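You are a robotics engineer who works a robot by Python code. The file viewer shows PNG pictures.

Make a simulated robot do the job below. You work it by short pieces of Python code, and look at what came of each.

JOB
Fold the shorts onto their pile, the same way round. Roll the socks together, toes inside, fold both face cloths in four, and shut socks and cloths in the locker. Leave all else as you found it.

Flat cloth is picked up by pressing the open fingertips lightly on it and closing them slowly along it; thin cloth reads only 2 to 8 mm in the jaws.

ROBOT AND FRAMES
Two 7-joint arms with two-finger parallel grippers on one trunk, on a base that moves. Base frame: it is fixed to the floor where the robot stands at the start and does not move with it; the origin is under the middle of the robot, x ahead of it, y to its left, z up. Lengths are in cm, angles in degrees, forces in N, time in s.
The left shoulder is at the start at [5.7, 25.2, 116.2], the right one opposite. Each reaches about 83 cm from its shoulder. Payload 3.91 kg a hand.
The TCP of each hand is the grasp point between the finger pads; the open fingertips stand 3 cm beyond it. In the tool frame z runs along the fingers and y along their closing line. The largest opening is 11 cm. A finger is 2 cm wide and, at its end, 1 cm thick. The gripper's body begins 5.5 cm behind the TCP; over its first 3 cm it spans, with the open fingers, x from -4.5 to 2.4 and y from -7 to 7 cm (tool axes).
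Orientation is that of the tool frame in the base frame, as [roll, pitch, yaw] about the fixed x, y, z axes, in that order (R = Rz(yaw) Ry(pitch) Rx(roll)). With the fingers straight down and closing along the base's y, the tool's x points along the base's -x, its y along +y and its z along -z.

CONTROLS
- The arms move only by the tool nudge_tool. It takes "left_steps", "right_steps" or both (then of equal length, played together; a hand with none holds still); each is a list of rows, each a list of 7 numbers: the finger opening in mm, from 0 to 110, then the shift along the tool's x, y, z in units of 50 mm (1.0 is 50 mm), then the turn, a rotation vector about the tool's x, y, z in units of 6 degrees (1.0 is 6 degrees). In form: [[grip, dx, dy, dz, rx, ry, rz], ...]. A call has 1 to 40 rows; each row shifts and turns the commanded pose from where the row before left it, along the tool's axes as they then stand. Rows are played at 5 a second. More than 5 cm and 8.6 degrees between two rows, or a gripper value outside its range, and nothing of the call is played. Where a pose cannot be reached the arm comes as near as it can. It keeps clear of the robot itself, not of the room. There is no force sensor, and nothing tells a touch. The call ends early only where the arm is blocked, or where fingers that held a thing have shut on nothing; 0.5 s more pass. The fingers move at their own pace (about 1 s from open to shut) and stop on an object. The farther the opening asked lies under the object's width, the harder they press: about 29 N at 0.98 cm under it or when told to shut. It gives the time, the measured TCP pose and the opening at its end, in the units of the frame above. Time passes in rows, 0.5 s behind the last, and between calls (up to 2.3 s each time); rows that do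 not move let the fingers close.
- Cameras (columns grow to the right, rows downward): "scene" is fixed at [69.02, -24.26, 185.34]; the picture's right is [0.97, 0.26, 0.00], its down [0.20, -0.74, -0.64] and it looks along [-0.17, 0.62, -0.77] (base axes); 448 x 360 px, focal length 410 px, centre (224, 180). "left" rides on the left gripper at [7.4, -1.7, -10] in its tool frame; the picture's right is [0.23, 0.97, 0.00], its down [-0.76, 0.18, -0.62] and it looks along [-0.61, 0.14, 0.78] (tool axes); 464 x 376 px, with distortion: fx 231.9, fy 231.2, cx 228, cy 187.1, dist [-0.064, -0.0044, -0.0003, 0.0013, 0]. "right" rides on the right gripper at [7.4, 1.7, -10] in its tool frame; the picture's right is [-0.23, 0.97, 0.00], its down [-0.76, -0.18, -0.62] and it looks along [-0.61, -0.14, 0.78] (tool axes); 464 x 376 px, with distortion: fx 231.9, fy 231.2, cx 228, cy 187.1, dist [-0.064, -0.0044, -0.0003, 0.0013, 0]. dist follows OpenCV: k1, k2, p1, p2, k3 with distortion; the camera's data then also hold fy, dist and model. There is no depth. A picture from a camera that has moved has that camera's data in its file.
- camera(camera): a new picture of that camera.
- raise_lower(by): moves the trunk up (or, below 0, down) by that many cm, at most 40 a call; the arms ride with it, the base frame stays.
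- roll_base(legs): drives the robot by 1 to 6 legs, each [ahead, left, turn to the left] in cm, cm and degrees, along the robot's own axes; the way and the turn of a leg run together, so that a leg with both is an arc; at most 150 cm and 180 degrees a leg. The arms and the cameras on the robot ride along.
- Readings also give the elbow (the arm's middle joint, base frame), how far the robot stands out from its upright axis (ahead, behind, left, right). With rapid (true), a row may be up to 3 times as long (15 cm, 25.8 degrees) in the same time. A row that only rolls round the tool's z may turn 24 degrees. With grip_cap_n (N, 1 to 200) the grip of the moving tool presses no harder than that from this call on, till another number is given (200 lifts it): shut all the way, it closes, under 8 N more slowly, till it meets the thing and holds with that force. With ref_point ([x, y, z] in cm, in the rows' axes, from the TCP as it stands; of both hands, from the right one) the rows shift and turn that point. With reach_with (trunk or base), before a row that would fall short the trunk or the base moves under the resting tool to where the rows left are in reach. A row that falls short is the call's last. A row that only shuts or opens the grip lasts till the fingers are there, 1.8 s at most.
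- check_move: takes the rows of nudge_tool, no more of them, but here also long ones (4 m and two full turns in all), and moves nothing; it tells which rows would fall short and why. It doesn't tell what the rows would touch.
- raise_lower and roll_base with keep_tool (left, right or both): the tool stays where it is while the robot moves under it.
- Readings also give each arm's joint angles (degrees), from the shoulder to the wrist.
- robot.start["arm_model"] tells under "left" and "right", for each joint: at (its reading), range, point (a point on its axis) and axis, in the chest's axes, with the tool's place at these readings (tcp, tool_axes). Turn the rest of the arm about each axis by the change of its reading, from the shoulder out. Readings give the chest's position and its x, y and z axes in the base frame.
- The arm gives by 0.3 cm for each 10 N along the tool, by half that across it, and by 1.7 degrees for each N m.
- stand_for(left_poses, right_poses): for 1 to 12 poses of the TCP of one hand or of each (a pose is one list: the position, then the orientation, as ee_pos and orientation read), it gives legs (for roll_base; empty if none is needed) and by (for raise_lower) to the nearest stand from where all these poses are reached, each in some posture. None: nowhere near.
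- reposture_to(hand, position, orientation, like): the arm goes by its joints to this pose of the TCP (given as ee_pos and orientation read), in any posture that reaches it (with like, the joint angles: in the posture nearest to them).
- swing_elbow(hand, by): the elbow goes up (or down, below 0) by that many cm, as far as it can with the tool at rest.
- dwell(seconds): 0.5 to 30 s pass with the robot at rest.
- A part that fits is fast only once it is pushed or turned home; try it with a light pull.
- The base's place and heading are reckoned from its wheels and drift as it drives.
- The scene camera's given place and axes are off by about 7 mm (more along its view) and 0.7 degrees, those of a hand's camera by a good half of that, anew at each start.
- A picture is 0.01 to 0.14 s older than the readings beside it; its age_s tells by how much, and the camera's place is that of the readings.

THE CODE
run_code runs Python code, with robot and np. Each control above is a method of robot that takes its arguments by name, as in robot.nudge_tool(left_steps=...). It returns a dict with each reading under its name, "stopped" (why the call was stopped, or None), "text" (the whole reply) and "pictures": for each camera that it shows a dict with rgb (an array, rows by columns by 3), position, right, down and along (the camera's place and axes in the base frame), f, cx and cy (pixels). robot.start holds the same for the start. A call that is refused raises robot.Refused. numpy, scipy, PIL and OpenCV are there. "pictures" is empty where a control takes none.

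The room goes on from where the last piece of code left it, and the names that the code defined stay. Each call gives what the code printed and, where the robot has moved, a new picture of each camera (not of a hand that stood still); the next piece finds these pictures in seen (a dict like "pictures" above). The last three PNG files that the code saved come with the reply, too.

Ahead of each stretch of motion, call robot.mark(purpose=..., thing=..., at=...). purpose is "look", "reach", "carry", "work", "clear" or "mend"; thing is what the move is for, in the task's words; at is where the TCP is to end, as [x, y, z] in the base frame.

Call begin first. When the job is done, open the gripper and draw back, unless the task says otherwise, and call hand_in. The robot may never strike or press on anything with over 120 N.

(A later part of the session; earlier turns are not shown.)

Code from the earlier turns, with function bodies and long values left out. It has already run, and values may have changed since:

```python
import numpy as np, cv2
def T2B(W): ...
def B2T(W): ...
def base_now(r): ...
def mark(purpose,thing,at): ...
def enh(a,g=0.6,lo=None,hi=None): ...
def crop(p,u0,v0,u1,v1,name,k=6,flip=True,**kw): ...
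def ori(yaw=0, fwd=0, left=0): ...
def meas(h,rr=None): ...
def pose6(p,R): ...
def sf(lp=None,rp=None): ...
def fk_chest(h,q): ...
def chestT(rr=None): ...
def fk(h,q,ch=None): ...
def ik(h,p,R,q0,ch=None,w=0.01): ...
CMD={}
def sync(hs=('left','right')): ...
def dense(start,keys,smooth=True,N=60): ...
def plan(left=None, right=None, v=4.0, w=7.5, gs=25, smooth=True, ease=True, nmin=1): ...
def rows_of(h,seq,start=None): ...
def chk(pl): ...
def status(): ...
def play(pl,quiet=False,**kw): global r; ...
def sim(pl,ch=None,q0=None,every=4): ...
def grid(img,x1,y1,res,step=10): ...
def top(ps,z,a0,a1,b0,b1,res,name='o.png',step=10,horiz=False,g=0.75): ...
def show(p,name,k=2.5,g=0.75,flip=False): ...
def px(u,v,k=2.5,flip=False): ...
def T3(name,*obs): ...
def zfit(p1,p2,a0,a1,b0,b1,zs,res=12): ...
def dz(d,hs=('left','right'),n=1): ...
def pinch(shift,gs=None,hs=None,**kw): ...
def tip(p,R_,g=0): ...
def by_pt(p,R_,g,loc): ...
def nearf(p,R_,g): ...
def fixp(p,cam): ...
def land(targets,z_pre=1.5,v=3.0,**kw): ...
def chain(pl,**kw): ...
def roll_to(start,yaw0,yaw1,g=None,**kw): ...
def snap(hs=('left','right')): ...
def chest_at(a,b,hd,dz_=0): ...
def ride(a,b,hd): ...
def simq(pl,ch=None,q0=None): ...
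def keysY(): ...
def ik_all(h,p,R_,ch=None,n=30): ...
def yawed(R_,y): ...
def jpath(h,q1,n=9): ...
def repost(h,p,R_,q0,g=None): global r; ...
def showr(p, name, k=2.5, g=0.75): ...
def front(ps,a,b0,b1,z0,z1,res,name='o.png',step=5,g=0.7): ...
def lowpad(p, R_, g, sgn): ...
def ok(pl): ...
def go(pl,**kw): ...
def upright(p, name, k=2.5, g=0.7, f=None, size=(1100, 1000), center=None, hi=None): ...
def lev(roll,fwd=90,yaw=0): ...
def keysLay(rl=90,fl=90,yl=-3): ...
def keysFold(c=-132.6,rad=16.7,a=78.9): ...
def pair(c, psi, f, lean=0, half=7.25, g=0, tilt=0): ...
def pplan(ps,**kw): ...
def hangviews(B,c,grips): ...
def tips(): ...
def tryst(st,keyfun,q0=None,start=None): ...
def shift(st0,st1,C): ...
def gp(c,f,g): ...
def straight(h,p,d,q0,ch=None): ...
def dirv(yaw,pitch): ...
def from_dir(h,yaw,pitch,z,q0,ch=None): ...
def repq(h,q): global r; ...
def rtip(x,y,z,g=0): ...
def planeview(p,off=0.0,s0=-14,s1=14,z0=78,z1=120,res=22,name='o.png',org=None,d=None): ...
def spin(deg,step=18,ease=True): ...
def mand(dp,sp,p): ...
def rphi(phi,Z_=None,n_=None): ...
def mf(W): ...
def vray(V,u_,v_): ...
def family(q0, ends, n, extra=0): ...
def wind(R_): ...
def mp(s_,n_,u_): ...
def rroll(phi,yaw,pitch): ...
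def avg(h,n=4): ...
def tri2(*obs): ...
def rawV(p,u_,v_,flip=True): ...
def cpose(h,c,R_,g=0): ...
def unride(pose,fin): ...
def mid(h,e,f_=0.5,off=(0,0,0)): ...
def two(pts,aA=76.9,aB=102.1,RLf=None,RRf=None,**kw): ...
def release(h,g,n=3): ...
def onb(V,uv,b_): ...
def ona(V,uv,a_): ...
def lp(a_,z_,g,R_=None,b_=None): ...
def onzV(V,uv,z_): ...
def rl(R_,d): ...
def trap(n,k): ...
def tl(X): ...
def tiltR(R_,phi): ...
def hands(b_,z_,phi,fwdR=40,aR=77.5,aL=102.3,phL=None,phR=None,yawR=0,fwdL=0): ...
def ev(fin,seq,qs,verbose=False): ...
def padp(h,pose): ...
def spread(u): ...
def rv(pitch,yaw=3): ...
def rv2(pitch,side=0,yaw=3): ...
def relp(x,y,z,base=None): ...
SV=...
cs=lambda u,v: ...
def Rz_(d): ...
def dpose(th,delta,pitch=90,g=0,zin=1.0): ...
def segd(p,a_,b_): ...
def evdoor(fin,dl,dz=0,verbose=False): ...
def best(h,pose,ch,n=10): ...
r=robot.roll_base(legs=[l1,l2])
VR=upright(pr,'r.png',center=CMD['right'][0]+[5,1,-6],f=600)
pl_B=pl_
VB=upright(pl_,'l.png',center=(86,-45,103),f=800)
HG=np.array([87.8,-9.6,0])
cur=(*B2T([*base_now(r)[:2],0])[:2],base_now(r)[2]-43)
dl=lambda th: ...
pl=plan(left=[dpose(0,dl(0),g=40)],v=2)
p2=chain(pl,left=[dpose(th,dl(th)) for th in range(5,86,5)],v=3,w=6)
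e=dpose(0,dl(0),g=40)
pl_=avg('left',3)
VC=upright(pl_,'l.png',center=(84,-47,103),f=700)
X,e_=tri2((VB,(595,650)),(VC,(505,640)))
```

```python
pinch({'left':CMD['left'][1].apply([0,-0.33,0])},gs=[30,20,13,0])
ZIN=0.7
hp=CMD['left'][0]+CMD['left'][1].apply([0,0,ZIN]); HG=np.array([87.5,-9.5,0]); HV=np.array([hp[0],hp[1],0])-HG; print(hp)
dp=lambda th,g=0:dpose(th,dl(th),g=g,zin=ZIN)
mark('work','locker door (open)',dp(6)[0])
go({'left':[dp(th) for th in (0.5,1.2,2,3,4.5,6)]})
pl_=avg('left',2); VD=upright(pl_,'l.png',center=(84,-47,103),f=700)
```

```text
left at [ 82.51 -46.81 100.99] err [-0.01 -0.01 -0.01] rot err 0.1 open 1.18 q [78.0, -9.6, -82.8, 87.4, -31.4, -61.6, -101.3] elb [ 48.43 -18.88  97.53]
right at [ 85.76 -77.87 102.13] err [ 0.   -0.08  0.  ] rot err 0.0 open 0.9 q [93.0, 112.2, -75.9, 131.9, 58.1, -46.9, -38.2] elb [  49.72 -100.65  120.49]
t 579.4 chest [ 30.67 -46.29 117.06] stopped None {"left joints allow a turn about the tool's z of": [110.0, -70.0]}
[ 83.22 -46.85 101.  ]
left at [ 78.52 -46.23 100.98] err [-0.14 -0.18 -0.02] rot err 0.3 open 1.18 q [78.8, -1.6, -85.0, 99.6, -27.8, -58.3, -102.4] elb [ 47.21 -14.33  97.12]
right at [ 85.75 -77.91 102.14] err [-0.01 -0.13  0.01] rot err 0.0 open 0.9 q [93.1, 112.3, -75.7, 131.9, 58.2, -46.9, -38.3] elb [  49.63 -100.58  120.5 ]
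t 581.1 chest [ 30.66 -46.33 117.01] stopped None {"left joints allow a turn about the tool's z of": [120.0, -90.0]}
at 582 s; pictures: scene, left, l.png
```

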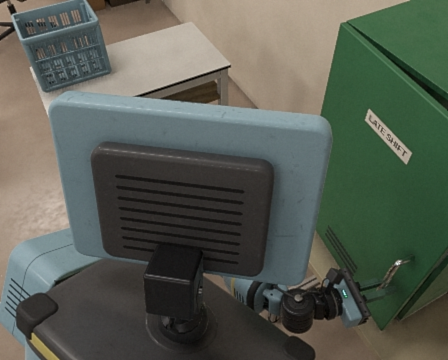

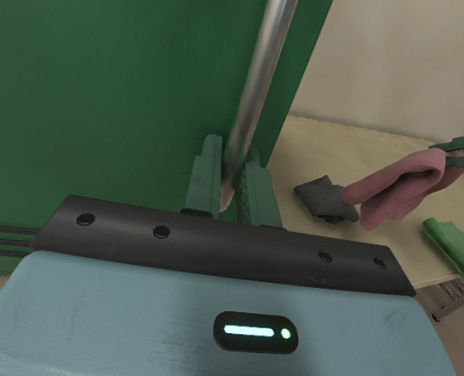

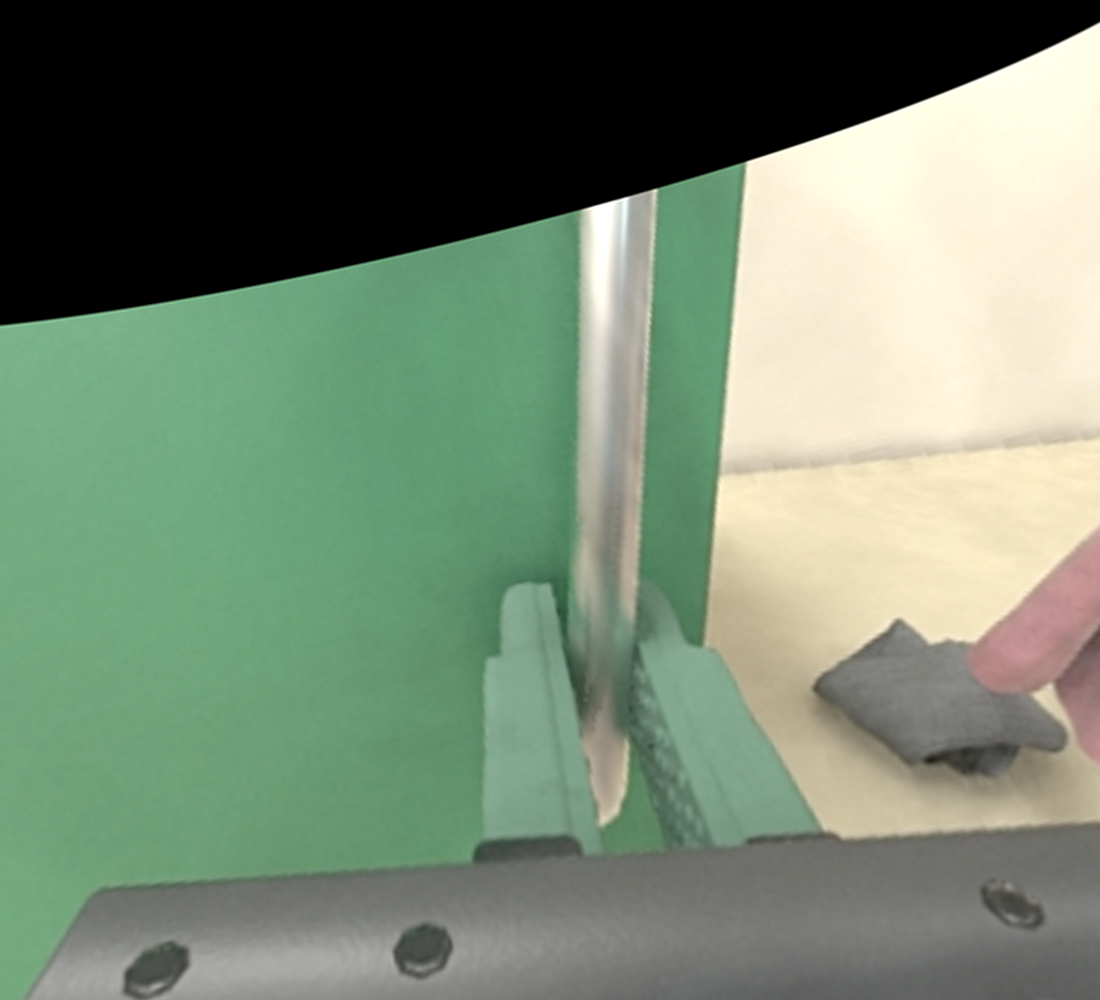

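```python
mark('work','locker door (open)',dp(82)[0])
pl={'left':[dp(6+38*u) for u in trap(12,3)]}
go(pl,grip_cap_n=9)
p,R_=meas('left'); print('err in tool',R_.inv().apply(p-CMD['left'][0]))
pl_=avg('left',2); show(pl_,'l.png')
```

```text
left at [ 57.13 -33.78 101.02] err [-0.97 -0.97  0.02] rot err 1.1 open 1.23 q [78.8, 49.5, -84.4, 133.4, -24.3, 2.3, -96.7] elb [ 28.29   6.72 102.58]
right at [ 85.59 -78.05 102.17] err [-0.17 -0.26  0.04] rot err 0.1 open 0.9 q [93.1, 112.3, -75.7, 131.9, 58.2, -47.0, -38.3] elb [  49.7  -100.65  120.51]
t 585.2 chest [ 30.52 -46.45 117.  ] stopped None {"left joints allow a turn about the tool's z of": [130.0, -360.0]}
err in tool [0.01 1.34 0.33]
at 587 s; pictures: scene, left, l.png
```

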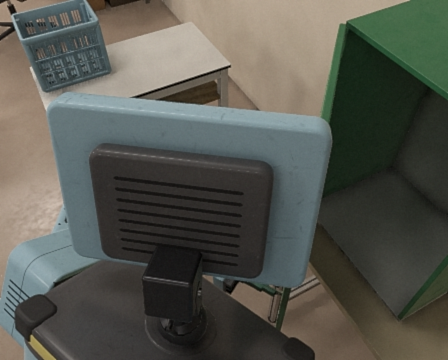

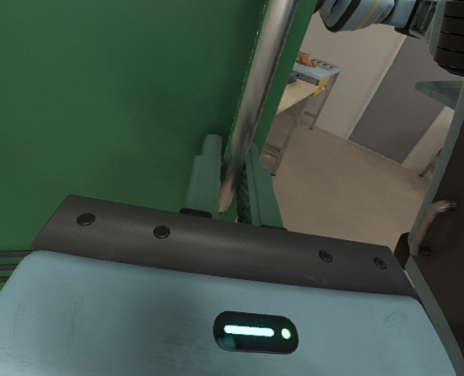

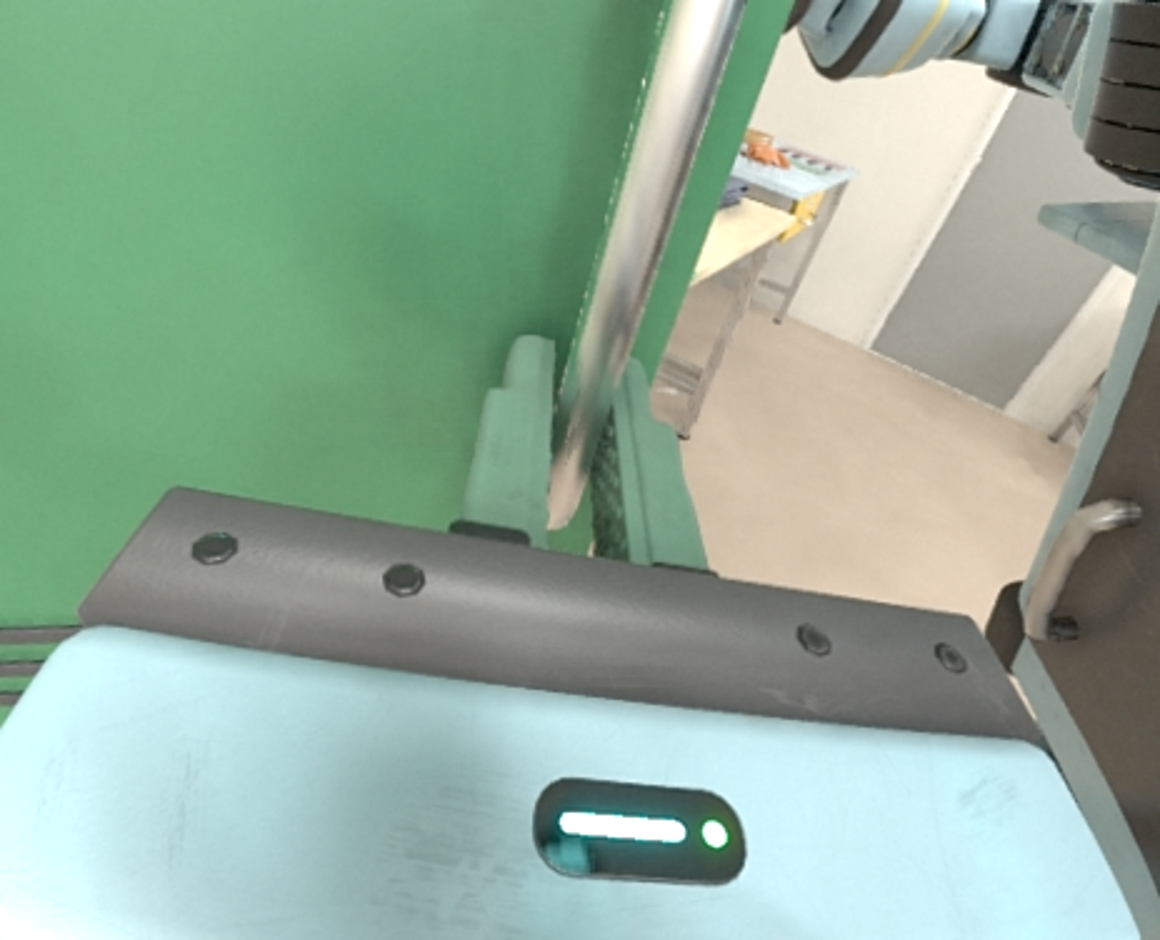

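```python
p,R_=meas('left'); Rc=CMD['left'][1]
# rows are relative to the commanded pose
pl={'left':[(CMD['left'][0]+(p-CMD['left'][0])*u*np.array([1,1,0]),Rc,0) for u in (0.5,1.0)]}
mark('mend','locker door (take off side load)',p)
play(pl)
p,R_=meas('left'); print('err in tool',R_.inv().apply(p-CMD['left'][0]),'bar',p+R_.apply([0,0,ZIN]))
sc2=robot.camera(camera='scene')['pictures']['scene']; crop(sc2,270,0,448,360,'o.png',k=3,flip=False,g=0.6)
```

```text
left at [ 57.12 -33.81 101.02] err [-0.01 -0.03  0.02] rot err 0.3 open 1.18 q [79.5, 49.6, -85.5, 134.6, -24.7, -0.3, -96.7] elb [ 28.35   6.78 102.68]
right at [ 85.8  -77.86 102.12] err [ 0.04 -0.08 -0.01] rot err 0.0 open 0.9 q [93.1, 112.3, -75.8, 131.9, 58.2, -46.9, -38.3] elb [  49.7  -100.65  120.51]
t 588.1 chest [ 30.75 -46.27 117.  ] stopped None {"left joints allow a turn about the tool's z of": [210.0, -360.0]}
err in tool [0.02 0.03 0.02] bar [ 57.49 -34.4  101.02]
at 588 s; pictures: scene, left, o.png
```

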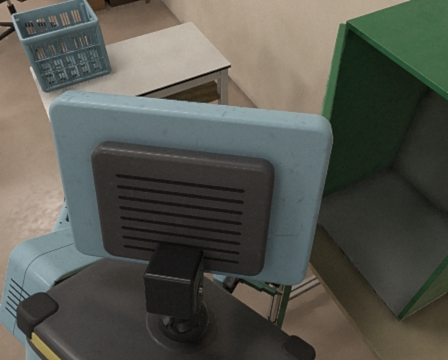

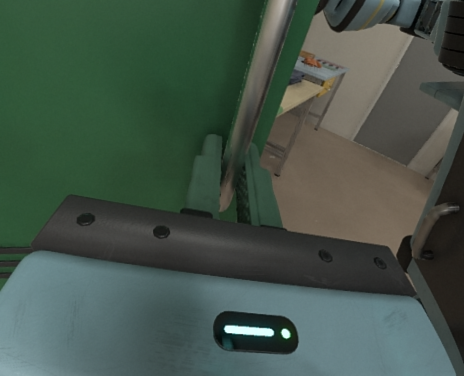

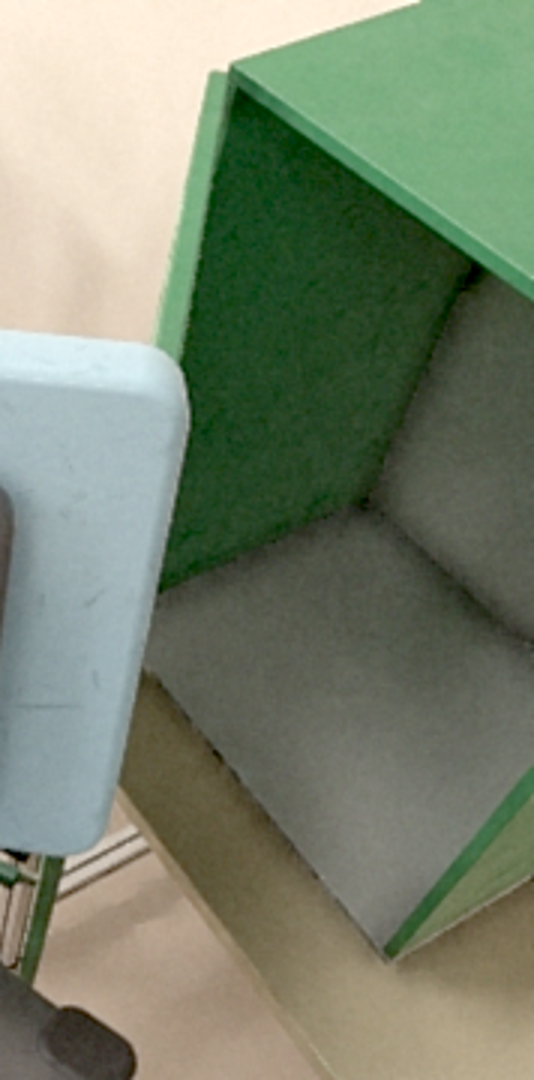

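```python
HG=np.array([85.7,-8.9,0]); HV=np.array([83.22,-46.85,0])-HG
print(dp(44.15)[0],CMD['left'][0])
mark('work','locker door (open)',dp(82)[0])
pl={'left':[dp(44.15+(82-44.15)*u) for u in trap(12,3)]}
go(pl)
p,R_=meas('left'); print('err in tool',R_.inv().apply(p-CMD['left'][0]),'bar',p+R_.apply([0,0,ZIN]))
pl_=avg('left',2); show(pl_,'l.png')
```

```text
[ 57.11 -33.81 101.  ] [ 57.13 -33.78 101.  ]
left at [ 47.73 -11.13 100.99] err [ 0.13 -0.09 -0.01] rot err 0.2 open 1.18 q [68.7, 78.1, -66.4, 113.2, -10.2, 67.8, -106.9] elb [ 13.62   9.04 110.28]
right at [ 85.87 -77.87 102.08] err [ 0.11 -0.09 -0.05] rot err 0.1 open 0.9 q [93.0, 112.2, -75.8, 131.9, 58.1, -46.9, -38.3] elb [  49.7  -100.65  120.51]
t 591.3 chest [ 30.78 -46.32 117.04] stopped None {"left joints allow a turn about the tool's z of": [70.0, -290.0]}
err in tool [-0.01 -0.1   0.11] bar [ 47.9  -11.81 100.99]
at 591 s; pictures: scene, left, l.png
```

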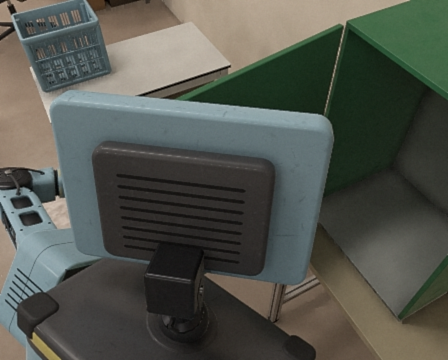

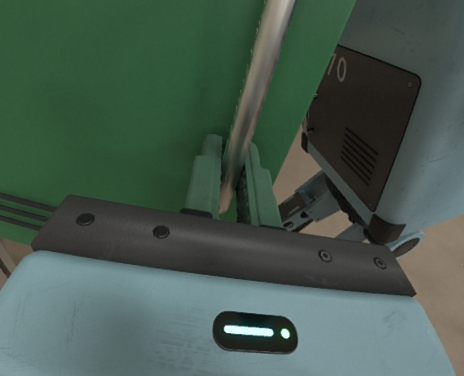

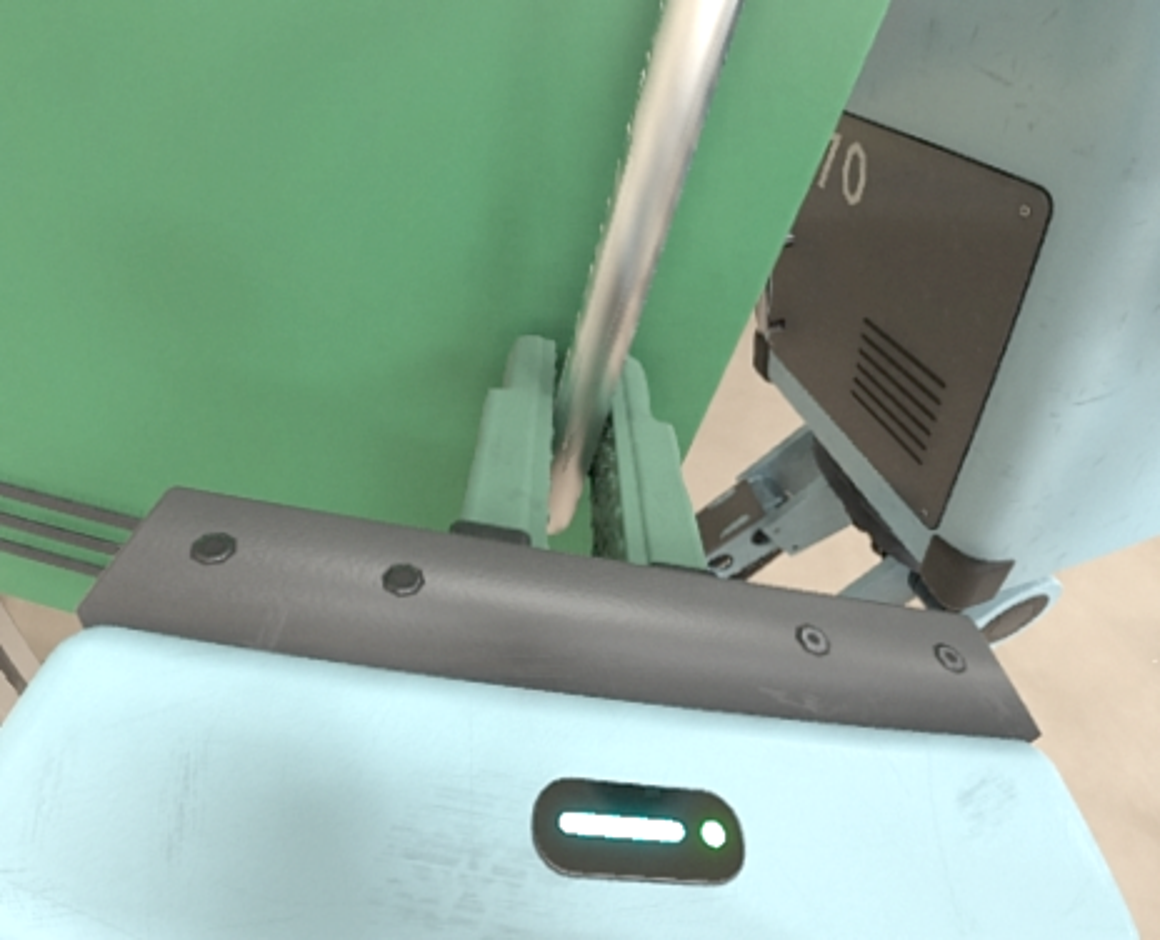

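```python
sc3=dict(sc2); sc3['rgb']=np.mean([robot.camera(camera='scene')['pictures']['scene']['rgb'] for i in range(4)],0).astype(np.uint8)
crop(sc3,300,120,448,340,'o.png',k=5,flip=False,g=0.55)
for z_ in (81,82): print(z_,[onzV(SV,cs(*uv),z_) for uv in [(365,505),(388,955),(160,592),(150,672),(534,650)]])
print('side bottom',onzV(SV,cs(392,964),80),onzV(SV,cs(534,880),80))
print('back right bottom (right cam)',onzV(VR,(563,360),80))
```

```text
81 [array([128.1,  -9.6,  81. ]), array([ 93.2, -50.1,  81. ]), array([99.9, -8.7, 81. ]), array([ 92.8, -16.6,  81. ]), array([129.4, -33. ,  81. ])]
82 [array([127.2, -10.2,  82. ]), array([ 92.7, -50.2,  82. ]), array([99.3, -9.3, 82. ]), array([ 92.2, -17. ,  82. ]), array([128.5, -33.3,  82. ])]
side bottom [ 93.5 -50.7  80. ] [110.5 -50.9  80. ]
back right bottom (right cam) [124.4 -50.3  80. ]
at 591 s; pictures: o.png
```

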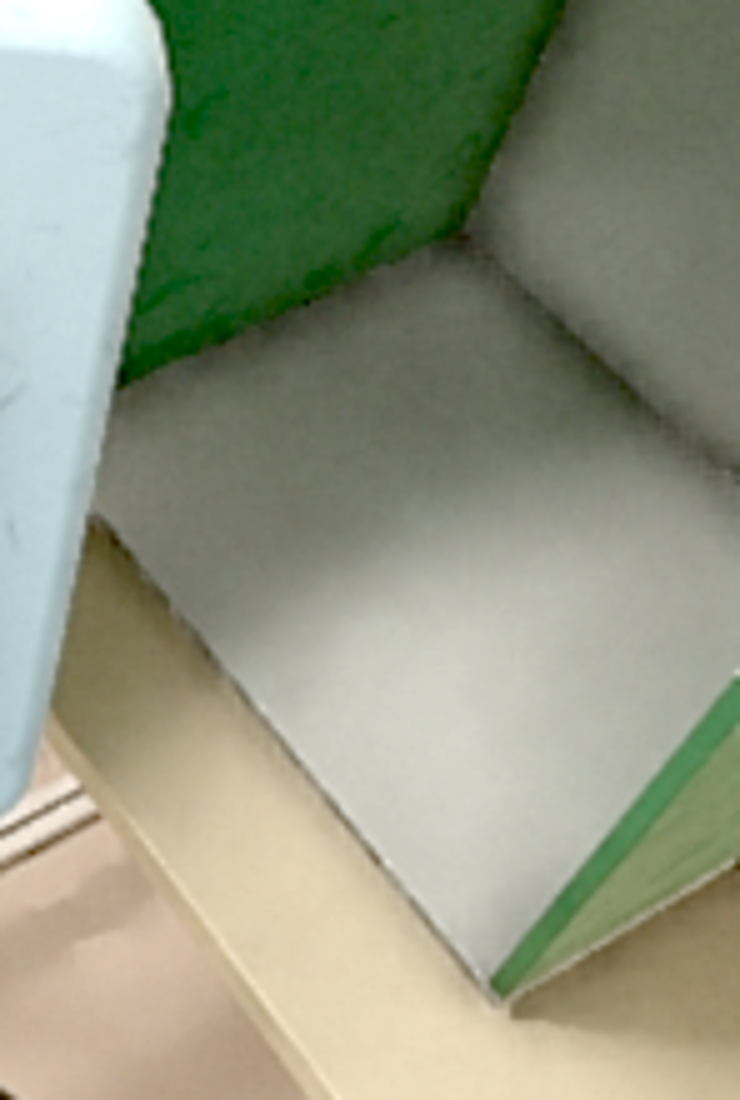

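```python
EDGE=np.array([88,-50.2])
def cands(pose,n=12):
    S_=ik_all('right',pose[0],pose[1],None,n=n); out=[]
    for mg,q,el in S_:
        pts=fk('right',q)[2]; out.append((round(mg),round(segd(EDGE,pts[3],pts[5]),1),round(segd(EDGE,pts[5],pose[0]),1),np.round(q),el.round()))
    out=[o for o in out if o[0]>=5]; out.sort(key=lambda o:-o[1]); return out[:1]+out[-1:]
for nm,ps in [('sock 110',tip((110,-28,83.3),lev(180,58,20))),('sock 112',tip((112,-30,83.3),lev(180,58,15))),('sock 112 y5',tip((112,-33,83.3),lev(180,60,5))),
   ('L front',tip((92,-18.5,83),lev(90,42,5))),('L front in',tip((100,-18.5,94),lev(90,52,5))),('L back',tip((103,-19,83),lev(90,42,8))),
   ('R front',tip((92,-37,83),lev(90,42,0))),('R front in',tip((100,-37,94),lev(90,52,0))),('R back',tip((106,-36,83),lev(90,42,0))),
   ('R front -90',tip((92,-41,83),lev(-90,42,0))),('green -90',tip((77,-107.5,81),lev(-90,90,0)))]:
    print(nm); 
    for o in cands(ps): print('    ',o)
print(fk('right',r['right_joint angles'])[2].round(1))
```

```text
sock 110
     (31, np.float64(7.5), np.float64(16.4), array([  96.,    8.,  -96.,   34.,   26.,  -32., -105.]), array([ 73., -56., 105.]))
     (31, np.float64(7.5), np.float64(16.4), array([  96.,    8.,  -96.,   34.,   26.,  -32., -105.]), array([ 73., -56., 105.]))
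sock 112
     (16, np.float64(9.7), np.float64(16.5), array([  84.,   -7.,    4.,   22.,  -38.,  -29., -143.]), array([ 69., -51., 102.]))
     (20, np.float64(8.0), np.float64(16.5), array([  97.,    4., -101.,   22.,   33.,  -30., -105.]), array([ 72., -53., 106.]))
sock 112 y5
     (8, np.float64(11.3), np.float64(16.3), array([ 82., -15.,  33.,  28., 107.,  29.,  45.]), array([ 67., -49., 101.]))
     (21, np.float64(9.3), np.float64(16.3), array([  82.,   -2.,  -25.,   28.,  -29.,  -40., -119.]), array([ 69., -53., 101.]))
L front
L front in
     (6, np.float64(21.7), np.float64(30.5), array([ 88., -17., -27.,  37., -25., -68., -34.]), array([ 65., -45., 105.]))
     (6, np.float64(21.7), np.float64(30.5), array([ 88., -17., -26.,  37., -25., -68., -34.]), array([ 65., -45., 105.]))
L back
R front
     (23, np.float64(14.7), np.float64(13.2), array([ 63.,  17., -46.,  92.,  -0., -92., -24.]), array([ 67., -65.,  92.]))
     (8, np.float64(11.1), np.float64(13.2), array([ 104.,   27., -105.,   92., -143.,   78., -164.]), array([ 76., -66., 110.]))
R front in
     (21, np.float64(13.1), np.float64(13.2), array([ 64.,  -2., -16.,  87., -24., -85., -54.]), array([ 64., -56.,  92.]))
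     (28, np.float64(8.3), np.float64(13.2), array([ 92.,  28., -72.,  87.,  19., -87., -10.]), array([ 75., -67., 106.]))
R back
     (6, np.float64(11.6), np.float64(14.6), array([ 73., -17.,  19.,  54., -42., -60., -65.]), array([ 63., -49.,  97.]))
     (41, np.float64(5.0), np.float64(14.6), array([ 97.,  18., -88.,  54.,  37., -62., -12.]), array([ 75., -61., 107.]))
R front -90
     (25, np.float64(14.1), np.float64(9.2), array([ 49.,   7., -23.,  99., -15., -90., 135.]), array([ 60., -63.,  87.]))
     (19, np.float64(11.0), np.float64(9.2), array([ 104.,   34., -106.,   98., -145.,   78.,   16.]), array([ 76., -70., 110.]))
green -90
     (18, np.float64(66.1), np.float64(59.0), array([-48.,  57.,  13.,  76.,  76.,  63.,  99.]), array([  42., -100.,  108.]))
     (17, np.float64(56.3), np.float64(59.0), array([  30.,   85., -109.,   76.,  120.,   98.,  104.]), array([ 58., -98., 110.]))
[[  40.5  -61.8  116.2]
 [  43.6  -68.1  116.2]
 [  44.6  -77.9  117.6]
 [  49.8 -100.6  120.5]
 [  58.6  -95.6  119. ]
 [  72.7  -80.5  115.5]
 [  76.5  -79.8  111.6]]
at 591 s; pictures: none, as the robot has not moved
```

```python
def clr(pl,every=3):
    q=np.array(r['right_joint angles'],float)
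    for i,(p,R_,g) in enumerate(pl['right']):
        q,e_,er=ik('right',p,R_,q); pts=fk('right',q)[2]
        if i%every==0 or i==len(pl['right'])-1: print(i,p.round(1),np.round(q),'e %.1f'%e_,'elb',pts[3].round(),'fore %.1f hand %.1f cam %.1f'%(segd(EDGE,pts[3],pts[5]),segd(EDGE,pts[5],p),np.linalg.norm((p+R_.apply([8.5,1.7,-10]))[:2]-EDGE)))
bP=-20.3; yP=12
K1=[((79,-68,102),lev(90,28,14),0),((76.5,-52,101.5),lev(90,18,14),0),((79,-34,100),lev(90,30,14),0),((87,-23,98),lev(90,50,yP),0)]
pl=plan(right=K1,v=3.6,w=6.5)
K2=[tip((97.5,bP+0.9,94),lev(90,56,yP),0),tip((99,bP+1.2,90.5),lev(90,56,yP),0),tip((96,bP+0.6,86),lev(90,54,yP),0),tip((93.3,bP,82.7),lev(90,52,yP),0)]
p2=chain(pl,right=K2,v=2,w=6); chk(p2); clr(p2)
```

```text
31 rows: every row is in reach
0 [ 84.5 -76.5 102.1] [ 93. 112. -74. 134.  60. -51. -37.] e 0.0 elb [  50. -101.  120.] fore 33.1 hand 26.5 cam 37.5
3 [ 78.9 -67.6 102. ] [ 94.  96. -65. 142.  71. -77. -29.] e 0.0 elb [ 58. -98. 118.] fore 26.4 hand 19.6 cam 30.1
6 [ 76.8 -57.1 101.7] [ 99.  70. -65. 139.  73. -96. -13.] e 0.0 elb [ 69. -89. 114.] fore 19.8 hand 13.2 cam 21.7
9 [ 76.8 -46.5 101.2] [ 102.   48.  -70.  129.   68. -103.   -3.] e 0.0 elb [ 75. -78. 112.] fore 17.4 hand 11.8 cam 15.4
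12 [ 78.5 -36.  100.2] [ 104.   31.  -77.  115.   56. -102.   -1.] e 0.0 elb [ 77. -68. 111.] fore 15.1 hand 17.1 cam 14.2
15 [ 83.3 -26.7  98.8] [105.  17. -84.  96.  39. -94.  -1.] e 0.0 elb [ 76. -60. 111.] fore 13.8 hand 23.9 cam 17.1
18 [ 87.9 -22.6  98. ] [105.  11. -88.  82.  31. -86.  -2.] e 0.0 elb [ 75. -57. 111.] fore 13.7 hand 27.0 cam 18.8
21 [ 93.  -20.6  96.9] [105.   7. -89.  67.  28. -76.  -6.] e 0.0 elb [ 74. -54. 111.] fore 13.8 hand 27.9 cam 19.5
24 [ 96.5 -19.6  92.9] [102.   2. -91.  53.  24. -65.  -6.] e 0.0 elb [ 72. -52. 109.] fore 14.8 hand 28.1 cam 20.4
27 [ 93.9 -20.1  88.2] [ 98.   2. -93.  56.  22. -66.  -2.] e 0.0 elb [ 71. -52. 106.] fore 15.4 hand 28.2 cam 19.9
30 [ 91.  -20.8  84.5] [ 94.   3. -94.  60.  21. -68.   2.] e 0.0 elb [ 71. -53. 105.] fore 16.1 hand 28.1 cam 19.6
at 591 s; pictures: scene
```

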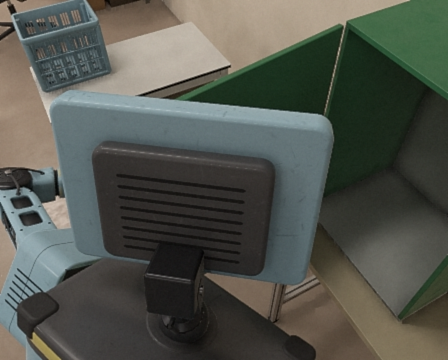

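```python
mark('carry','pink face cloth',K2[-1][0])
go(pl)
pr=avg('right',3); VR=upright(pr,'r.png',center=CMD['right'][0]+[8,1,-8],f=600,g=0.6)
sc3=dict(sc2); sc3['rgb']=np.mean([robot.camera(camera='scene')['pictures']['scene']['rgb'] for i in range(3)],0).astype(np.uint8)
crop(sc3,300,120,448,340,'o.png',k=5,flip=False,g=0.55)
```

```text
left at [ 47.73 -11.13 100.99] err [ 0.13 -0.09 -0.01] rot err 0.3 open 1.18 q [68.8, 78.1, -66.4, 113.2, -10.3, 67.8, -106.8] elb [ 13.62   9.04 110.28]
right at [ 87.04 -23.11  97.92] err [ 0.04 -0.11 -0.08] rot err 0.5 open 0.87 q [104.0, 11.8, -86.2, 84.4, 30.4, -87.7, -2.8] elb [ 74.5  -57.06 110.51]
t 595.4 chest [ 30.77 -46.32 117.06] stopped None {"right joints allow a turn about the tool's z of": [220.0, -200.0]}
at 598 s; pictures: scene, right, left, r.png, o.png
```

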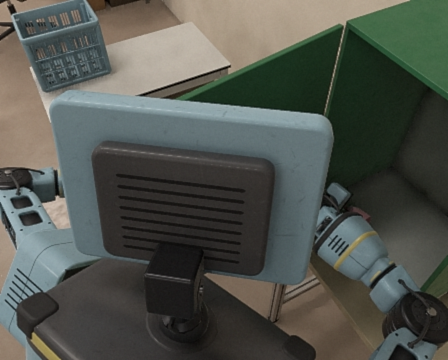

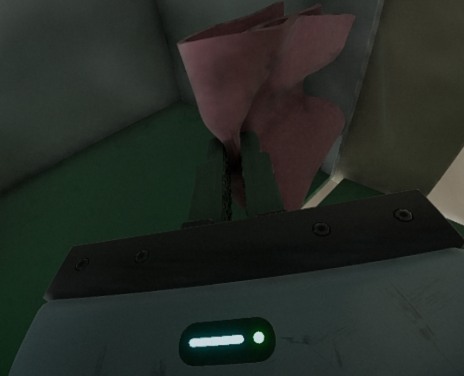

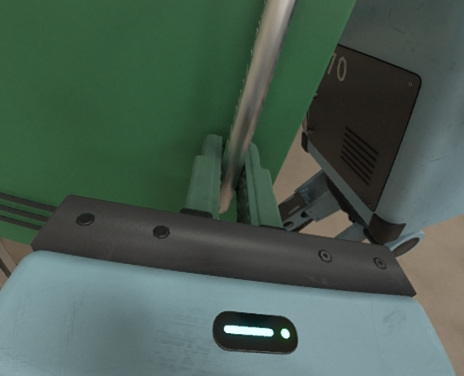

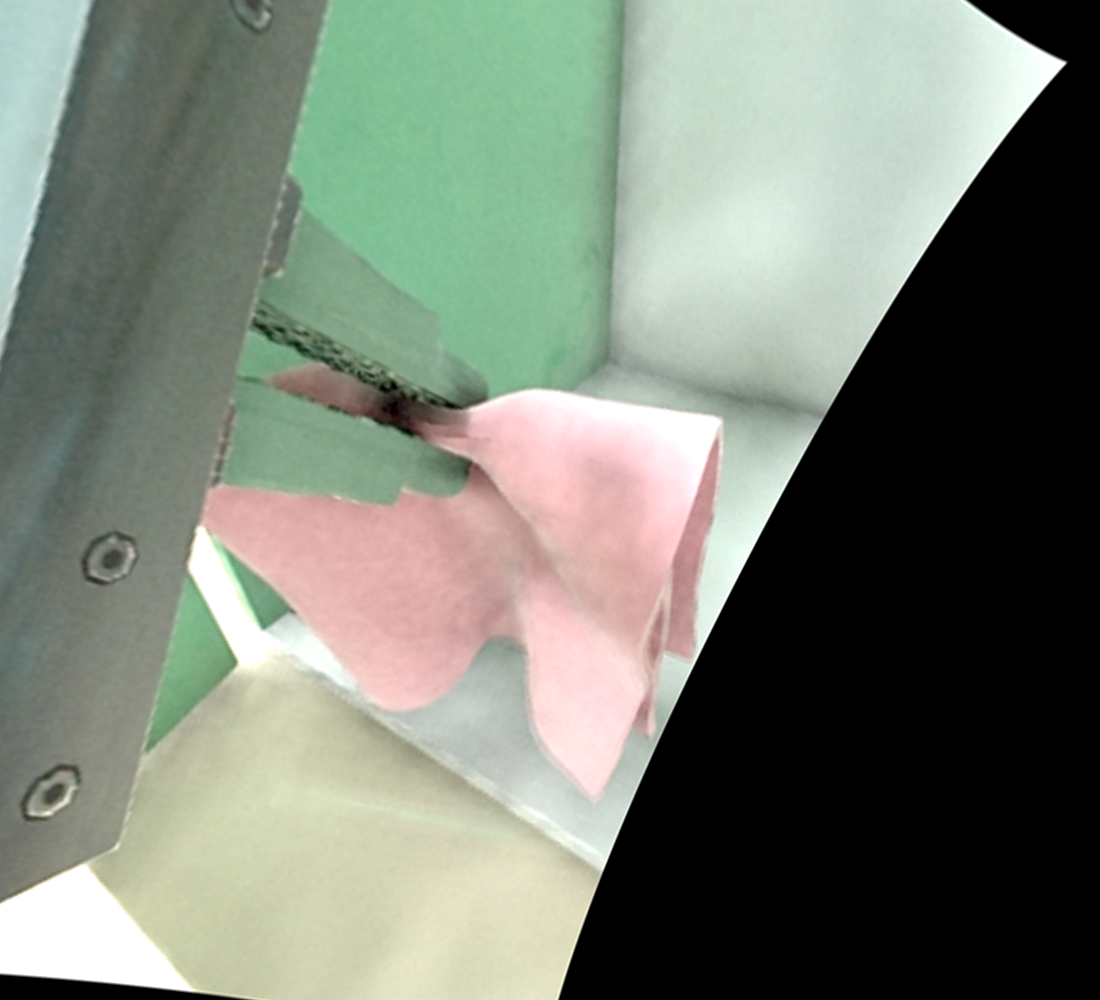

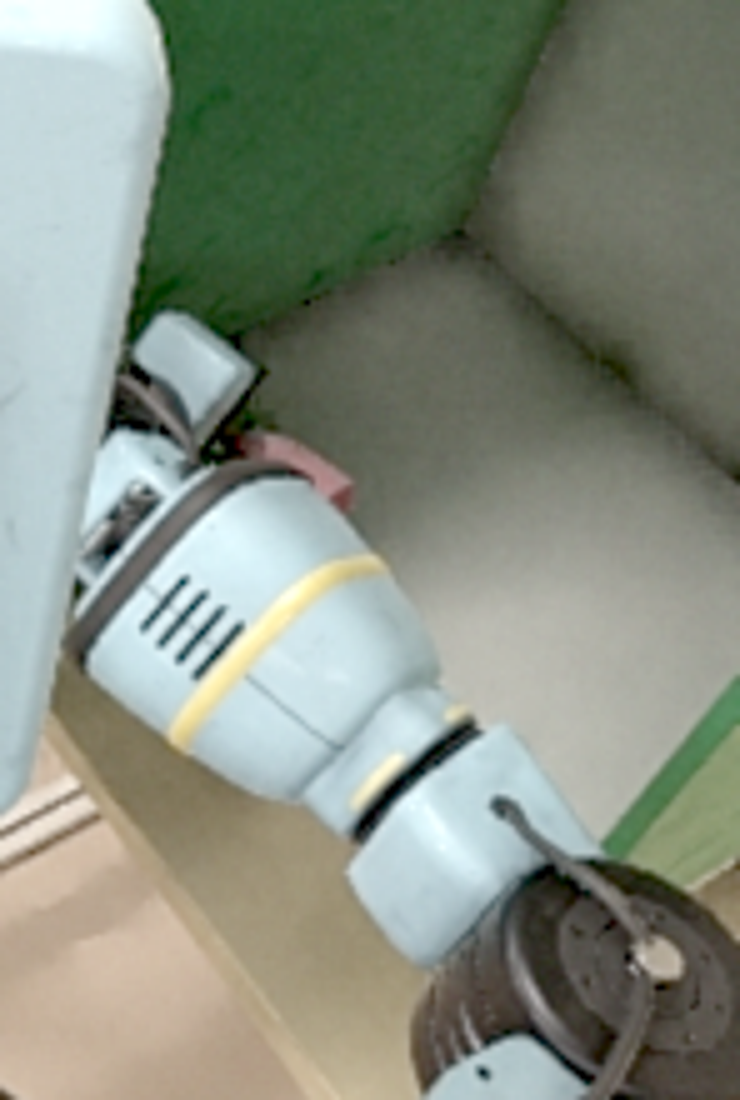

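```python
print('floor edge',[onzV(VR,uv,81) for uv in [(268,632),(600,862),(612,365),(820,415)]],'table',[onzV(VR,uv,80) for uv in [(90,868),(190,985),(600,875)]])
pN,RN=meas('right'); pO=np.array([85.76,-77.86,102.13]); RO=lev(90,45,26.4-15)
def Vold(V,uv):
    o_,d_=vray(V,*uv); o_=RO.apply(RN.inv().apply(B2T(o_)-pN))+pO; d_=RO.apply(RN.inv().apply(B2T(d_)))
    return ({'position':T2B(o_),'along':T2B(d_),'right':d_*0,'down':d_*0,'f':1,'cx':0,'cy':0},(0,0))
for nm,a_ in [('A',(595,800)),('B',(400,710)),('C',(690,655)),('ridge',(500,640)),('B2',(370,700))]:
    for b_ in [(885,500),(935,585),(1020,568)]:
        X,e_=tri2(Vold(VR,a_),rawV(pl_B,*b_,False))
        if e_[0]<1.2: print(nm,b_,e_[0],'rel tip',Rz_(-11.4).apply(X-pO-RO.apply([0,0,3])).round(1))
```

```text
floor edge [array([ 88.5, -10. ,  81. ]), array([ 88.6, -28.4,  81. ]), array([124.2,  -9.1,  81. ]), array([125.1, -26.7,  81. ])] table [array([ 78.6, -13.1,  80. ]), array([ 78.7, -19.3,  80. ]), array([ 88.6, -28.4,  80. ])]
A (935, 585) 0.86 rel tip [  1.2  -4.1 -18.6]
A (1020, 568) 0.34 rel tip [ -1.6  -4.8 -12.8]
B (935, 585) 0.2 rel tip [ -0.9   3.6 -13.5]
B (1020, 568) 0.12 rel tip [-3.   1.5 -9.4]
C (885, 500) 1.18 rel tip [ 10.2  -6.5 -18.2]
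B2 (935, 585) 0.18 rel tip [ -1.3   4.6 -12.9]
B2 (1020, 568) 0.13 rel tip [-3.2  2.4 -9. ]
at 598 s; pictures: none, as the robot has not moved
```

```python
yP=13
K2=[tip((96,bP+0.4,95.8),lev(90,68,yP),0),tip((102.5,bP+1.6,95.3),lev(90,86,yP),0)]
pl=plan(right=K2,v=2.4,w=6.5)
K3=[tip((101.3,bP+1.4,91),lev(90,83,yP),0),tip((98.3,bP+0.9,87.6),lev(90,73,yP),0),tip((95.2,bP+0.3,84.6),lev(90,61,yP),0),tip((93.3,bP,82.7),lev(90,52,yP),0)]
p2=chain(pl,right=K3,v=1.6,w=6); chk(p2); clr(p2)
go(pl)
pr=avg('right',3); VR=upright(pr,'r.png',center=CMD['right'][0]+[8,1,-6],f=600,g=0.6)
sc3=dict(sc2); sc3['rgb']=np.mean([robot.camera(camera='scene')['pictures']['scene']['rgb'] for i in range(3)],0).astype(np.uint8)
crop(sc3,300,120,448,340,'o.png',k=5,flip=False,g=0.55)
```

```text
18 rows: every row is in reach
0 [ 88.  -22.5  97.9] [104.  11. -88.  82.  27. -86.  -2.] e 0.0 elb [ 74. -57. 110.] fore 13.8 hand 27.1 cam 18.8
3 [ 94.2 -20.3  96.7] [102.   7. -95.  68.   8. -73.   5.] e 0.0 elb [ 73. -54. 109.] fore 14.2 hand 27.7 cam 19.4
6 [ 99.6 -19.4  95.5] [  99.   -1. -101.   46.   -9.  -62.   19.] e 0.0 elb [ 71. -51. 107.] fore 15.9 hand 27.4 cam 20.6
9 [ 98.7 -19.5  92. ] [  96.   -2. -102.   44.   -9.  -61.   20.] e 0.0 elb [ 70. -51. 105.] fore 16.7 hand 27.5 cam 20.3
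12 [ 95.8 -20.   88.8] [  95.    1. -100.   52.   -1.  -64.   14.] e 0.0 elb [ 71. -52. 105.] fore 16.3 hand 27.7 cam 19.7
15 [ 92.5 -20.6  85.9] [ 94.   4. -96.  60.  12. -67.   6.] e 0.0 elb [ 71. -53. 105.] fore 16.0 hand 27.8 cam 19.4
17 [ 91.  -20.8  84.5] [ 94.   4. -94.  61.  20. -68.   1.] e 0.0 elb [ 71. -54. 104.] fore 15.9 hand 27.9 cam 19.5
left at [ 47.73 -11.12 100.99] err [ 0.13 -0.07 -0.01] rot err 0.3 open 1.18 q [68.8, 78.1, -66.4, 113.2, -10.3, 67.8, -106.8] elb [ 13.62   9.04 110.28]
right at [ 99.54 -19.45  95.52] err [-0.05 -0.08  0.01] rot err 0.3 open 0.87 q [98.4, -0.1, -99.7, 46.6, -9.9, -62.4, 18.0] elb [ 70.71 -51.16 106.62]
t 600.5 chest [ 30.77 -46.31 117.05] stopped None {"right joints allow a turn about the tool's z of": [180.0, -210.0]}
at 602 s; pictures: scene, right, r.png, o.png
```

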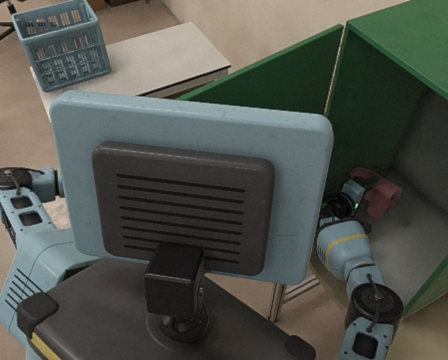

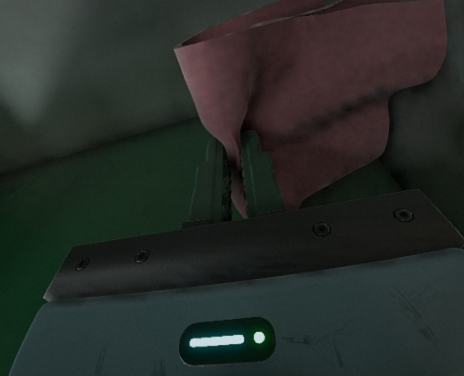

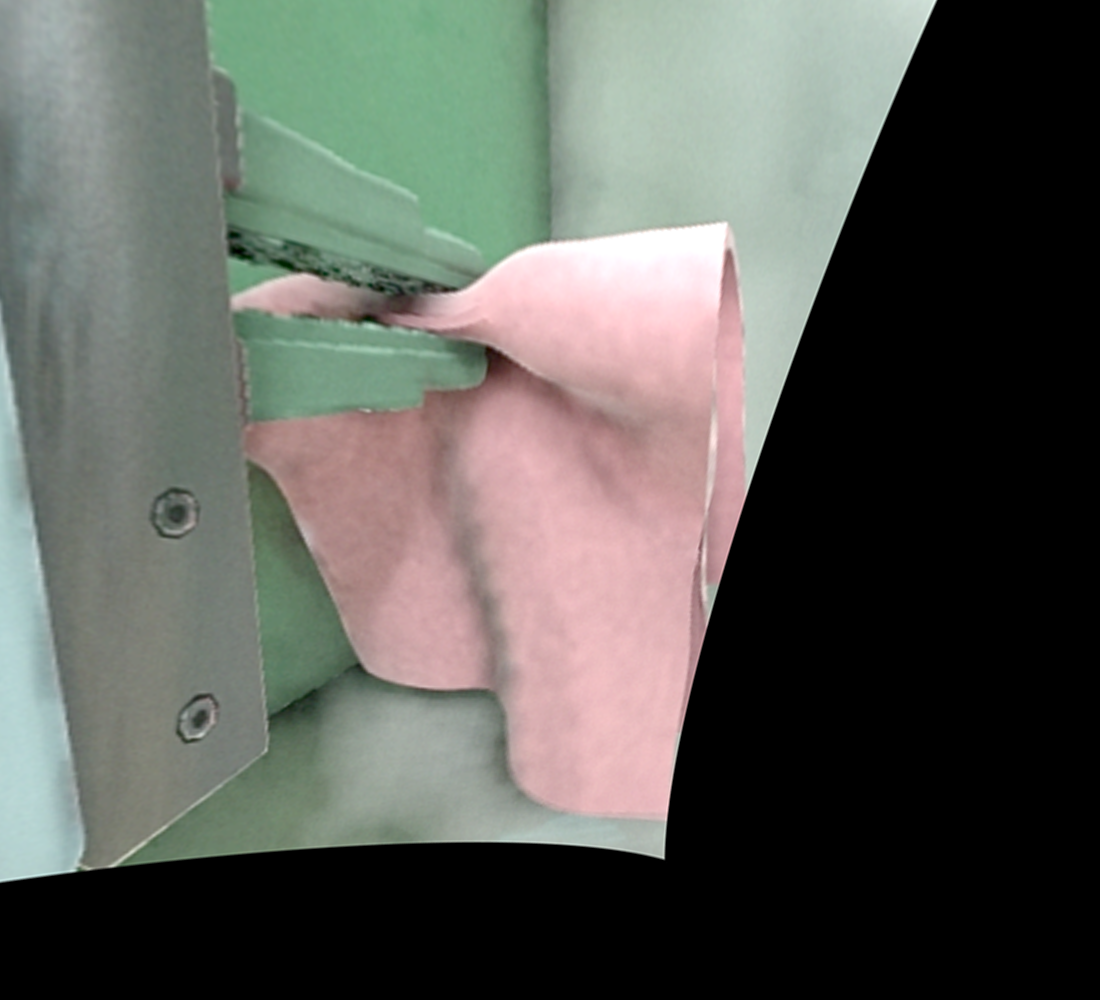

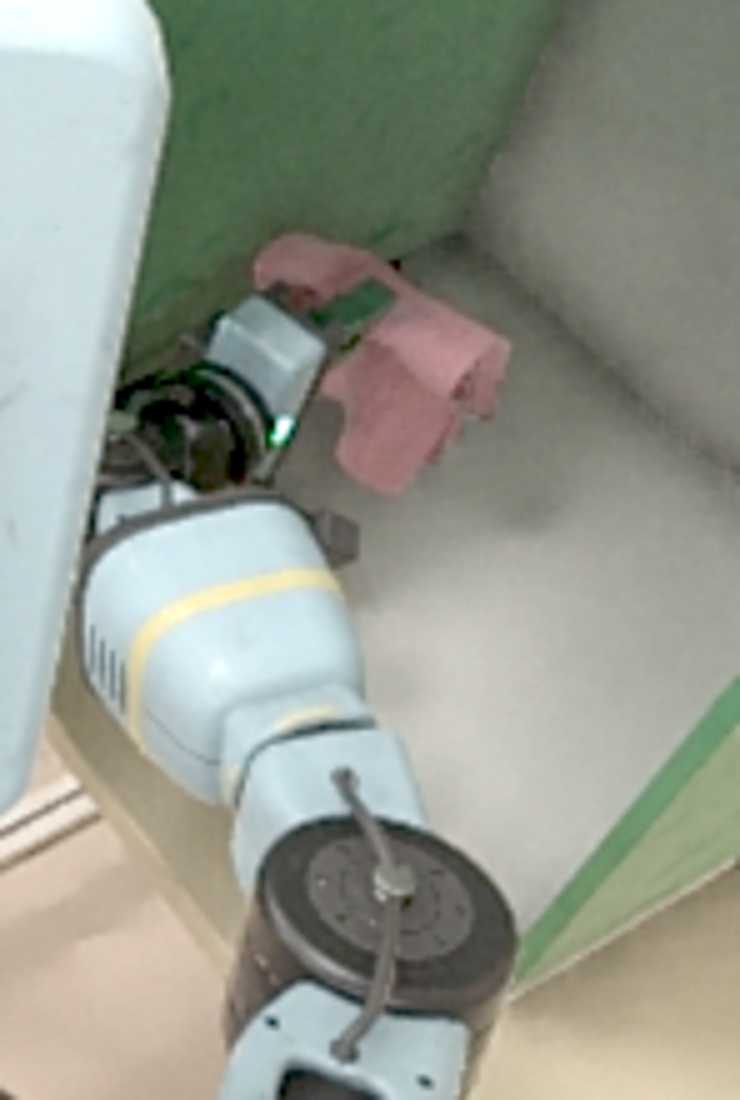

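```python
print([onzV(VR,uv,84) for uv in [(520,790),(660,818),(380,680),(495,690)]])
def tp(a_,z_,f_,g=0,b0=None,y=None):
    b0=bP if b0 is None else b0; y=yP if y is None else y
    return tip((a_,b0+(a_-93.3)*np.tan(np.radians(y))*0.55,z_),lev(90,f_,y),g)
K2=[tp(105.3,94.6,88),tp(105.6,92.9,88),tp(102.5,91.6,87),tp(98.5,90.2,84)]
pl=plan(right=K2,v=1.8,w=6.5); chk(pl); clr(pl,2)
go(pl)
pr=avg('right',3); VR=upright(pr,'r.png',center=CMD['right'][0]+[8,1,-6],f=600,g=0.6)
def scn(name='o.png',n=3):
    s3=dict(sc2); s3['rgb']=np.mean([robot.camera(camera='scene')['pictures']['scene']['rgb'] for i in range(n)],0).astype(np.uint8)
    crop(s3,300,120,448,340,name,k=5,flip=False,g=0.55)
scn()
```

```text
[array([101.2, -21.5,  84. ]), array([102.2, -24.8,  84. ]), array([102.8, -14.8,  84. ]), array([104.3, -18.3,  84. ])]
8 rows: every row is in reach
0 [100.5 -19.4  95.5] [  98.   -2. -100.   42.  -11.  -60.   19.] e 0.0 elb [ 70. -51. 106.] fore 16.1 hand 27.2 cam 20.7
2 [102.7 -19.4  93.3] [  95.  -10. -103.   21.  -15.  -49.   26.] e 0.0 elb [ 67. -47. 105.] fore 19.0 hand 26.8 cam 21.3
4 [ 99.8 -19.8  91.8] [  95.   -4. -102.   38.  -14.  -59.   24.] e 0.0 elb [ 69. -50. 105.] fore 17.3 hand 27.0 cam 20.2
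6 [ 96.4 -20.2  90.7] [  94.    1. -102.   51.  -12.  -67.   21.] e 0.0 elb [ 70. -52. 104.] fore 16.5 hand 27.3 cam 19.4
7 [ 95.6 -20.3  90.5] [  94.    1. -102.   54.  -12.  -69.   21.] e 0.0 elb [ 71. -52. 104.] fore 16.5 hand 27.4 cam 19.3
left at [ 47.73 -11.12 101.  ] err [ 0.13 -0.07  0.  ] rot err 0.3 open 1.18 q [68.8, 78.1, -66.4, 113.2, -10.2, 67.7, -106.9] elb [ 13.62   9.04 110.19]
right at [ 95.5  -20.46  90.51] err [-0.09 -0.15 -0.  ] rot err 0.1 open 0.87 q [94.4, 1.8, -102.3, 54.3, -11.4, -69.2, 21.0] elb [ 70.54 -52.53 104.3 ]
t 603.7 chest [ 30.77 -46.31 117.03] stopped None {"right joints allow a turn about the tool's z of": [180.0, -210.0]}
at 604 s; pictures: scene, right, left, r.png, o.png
```

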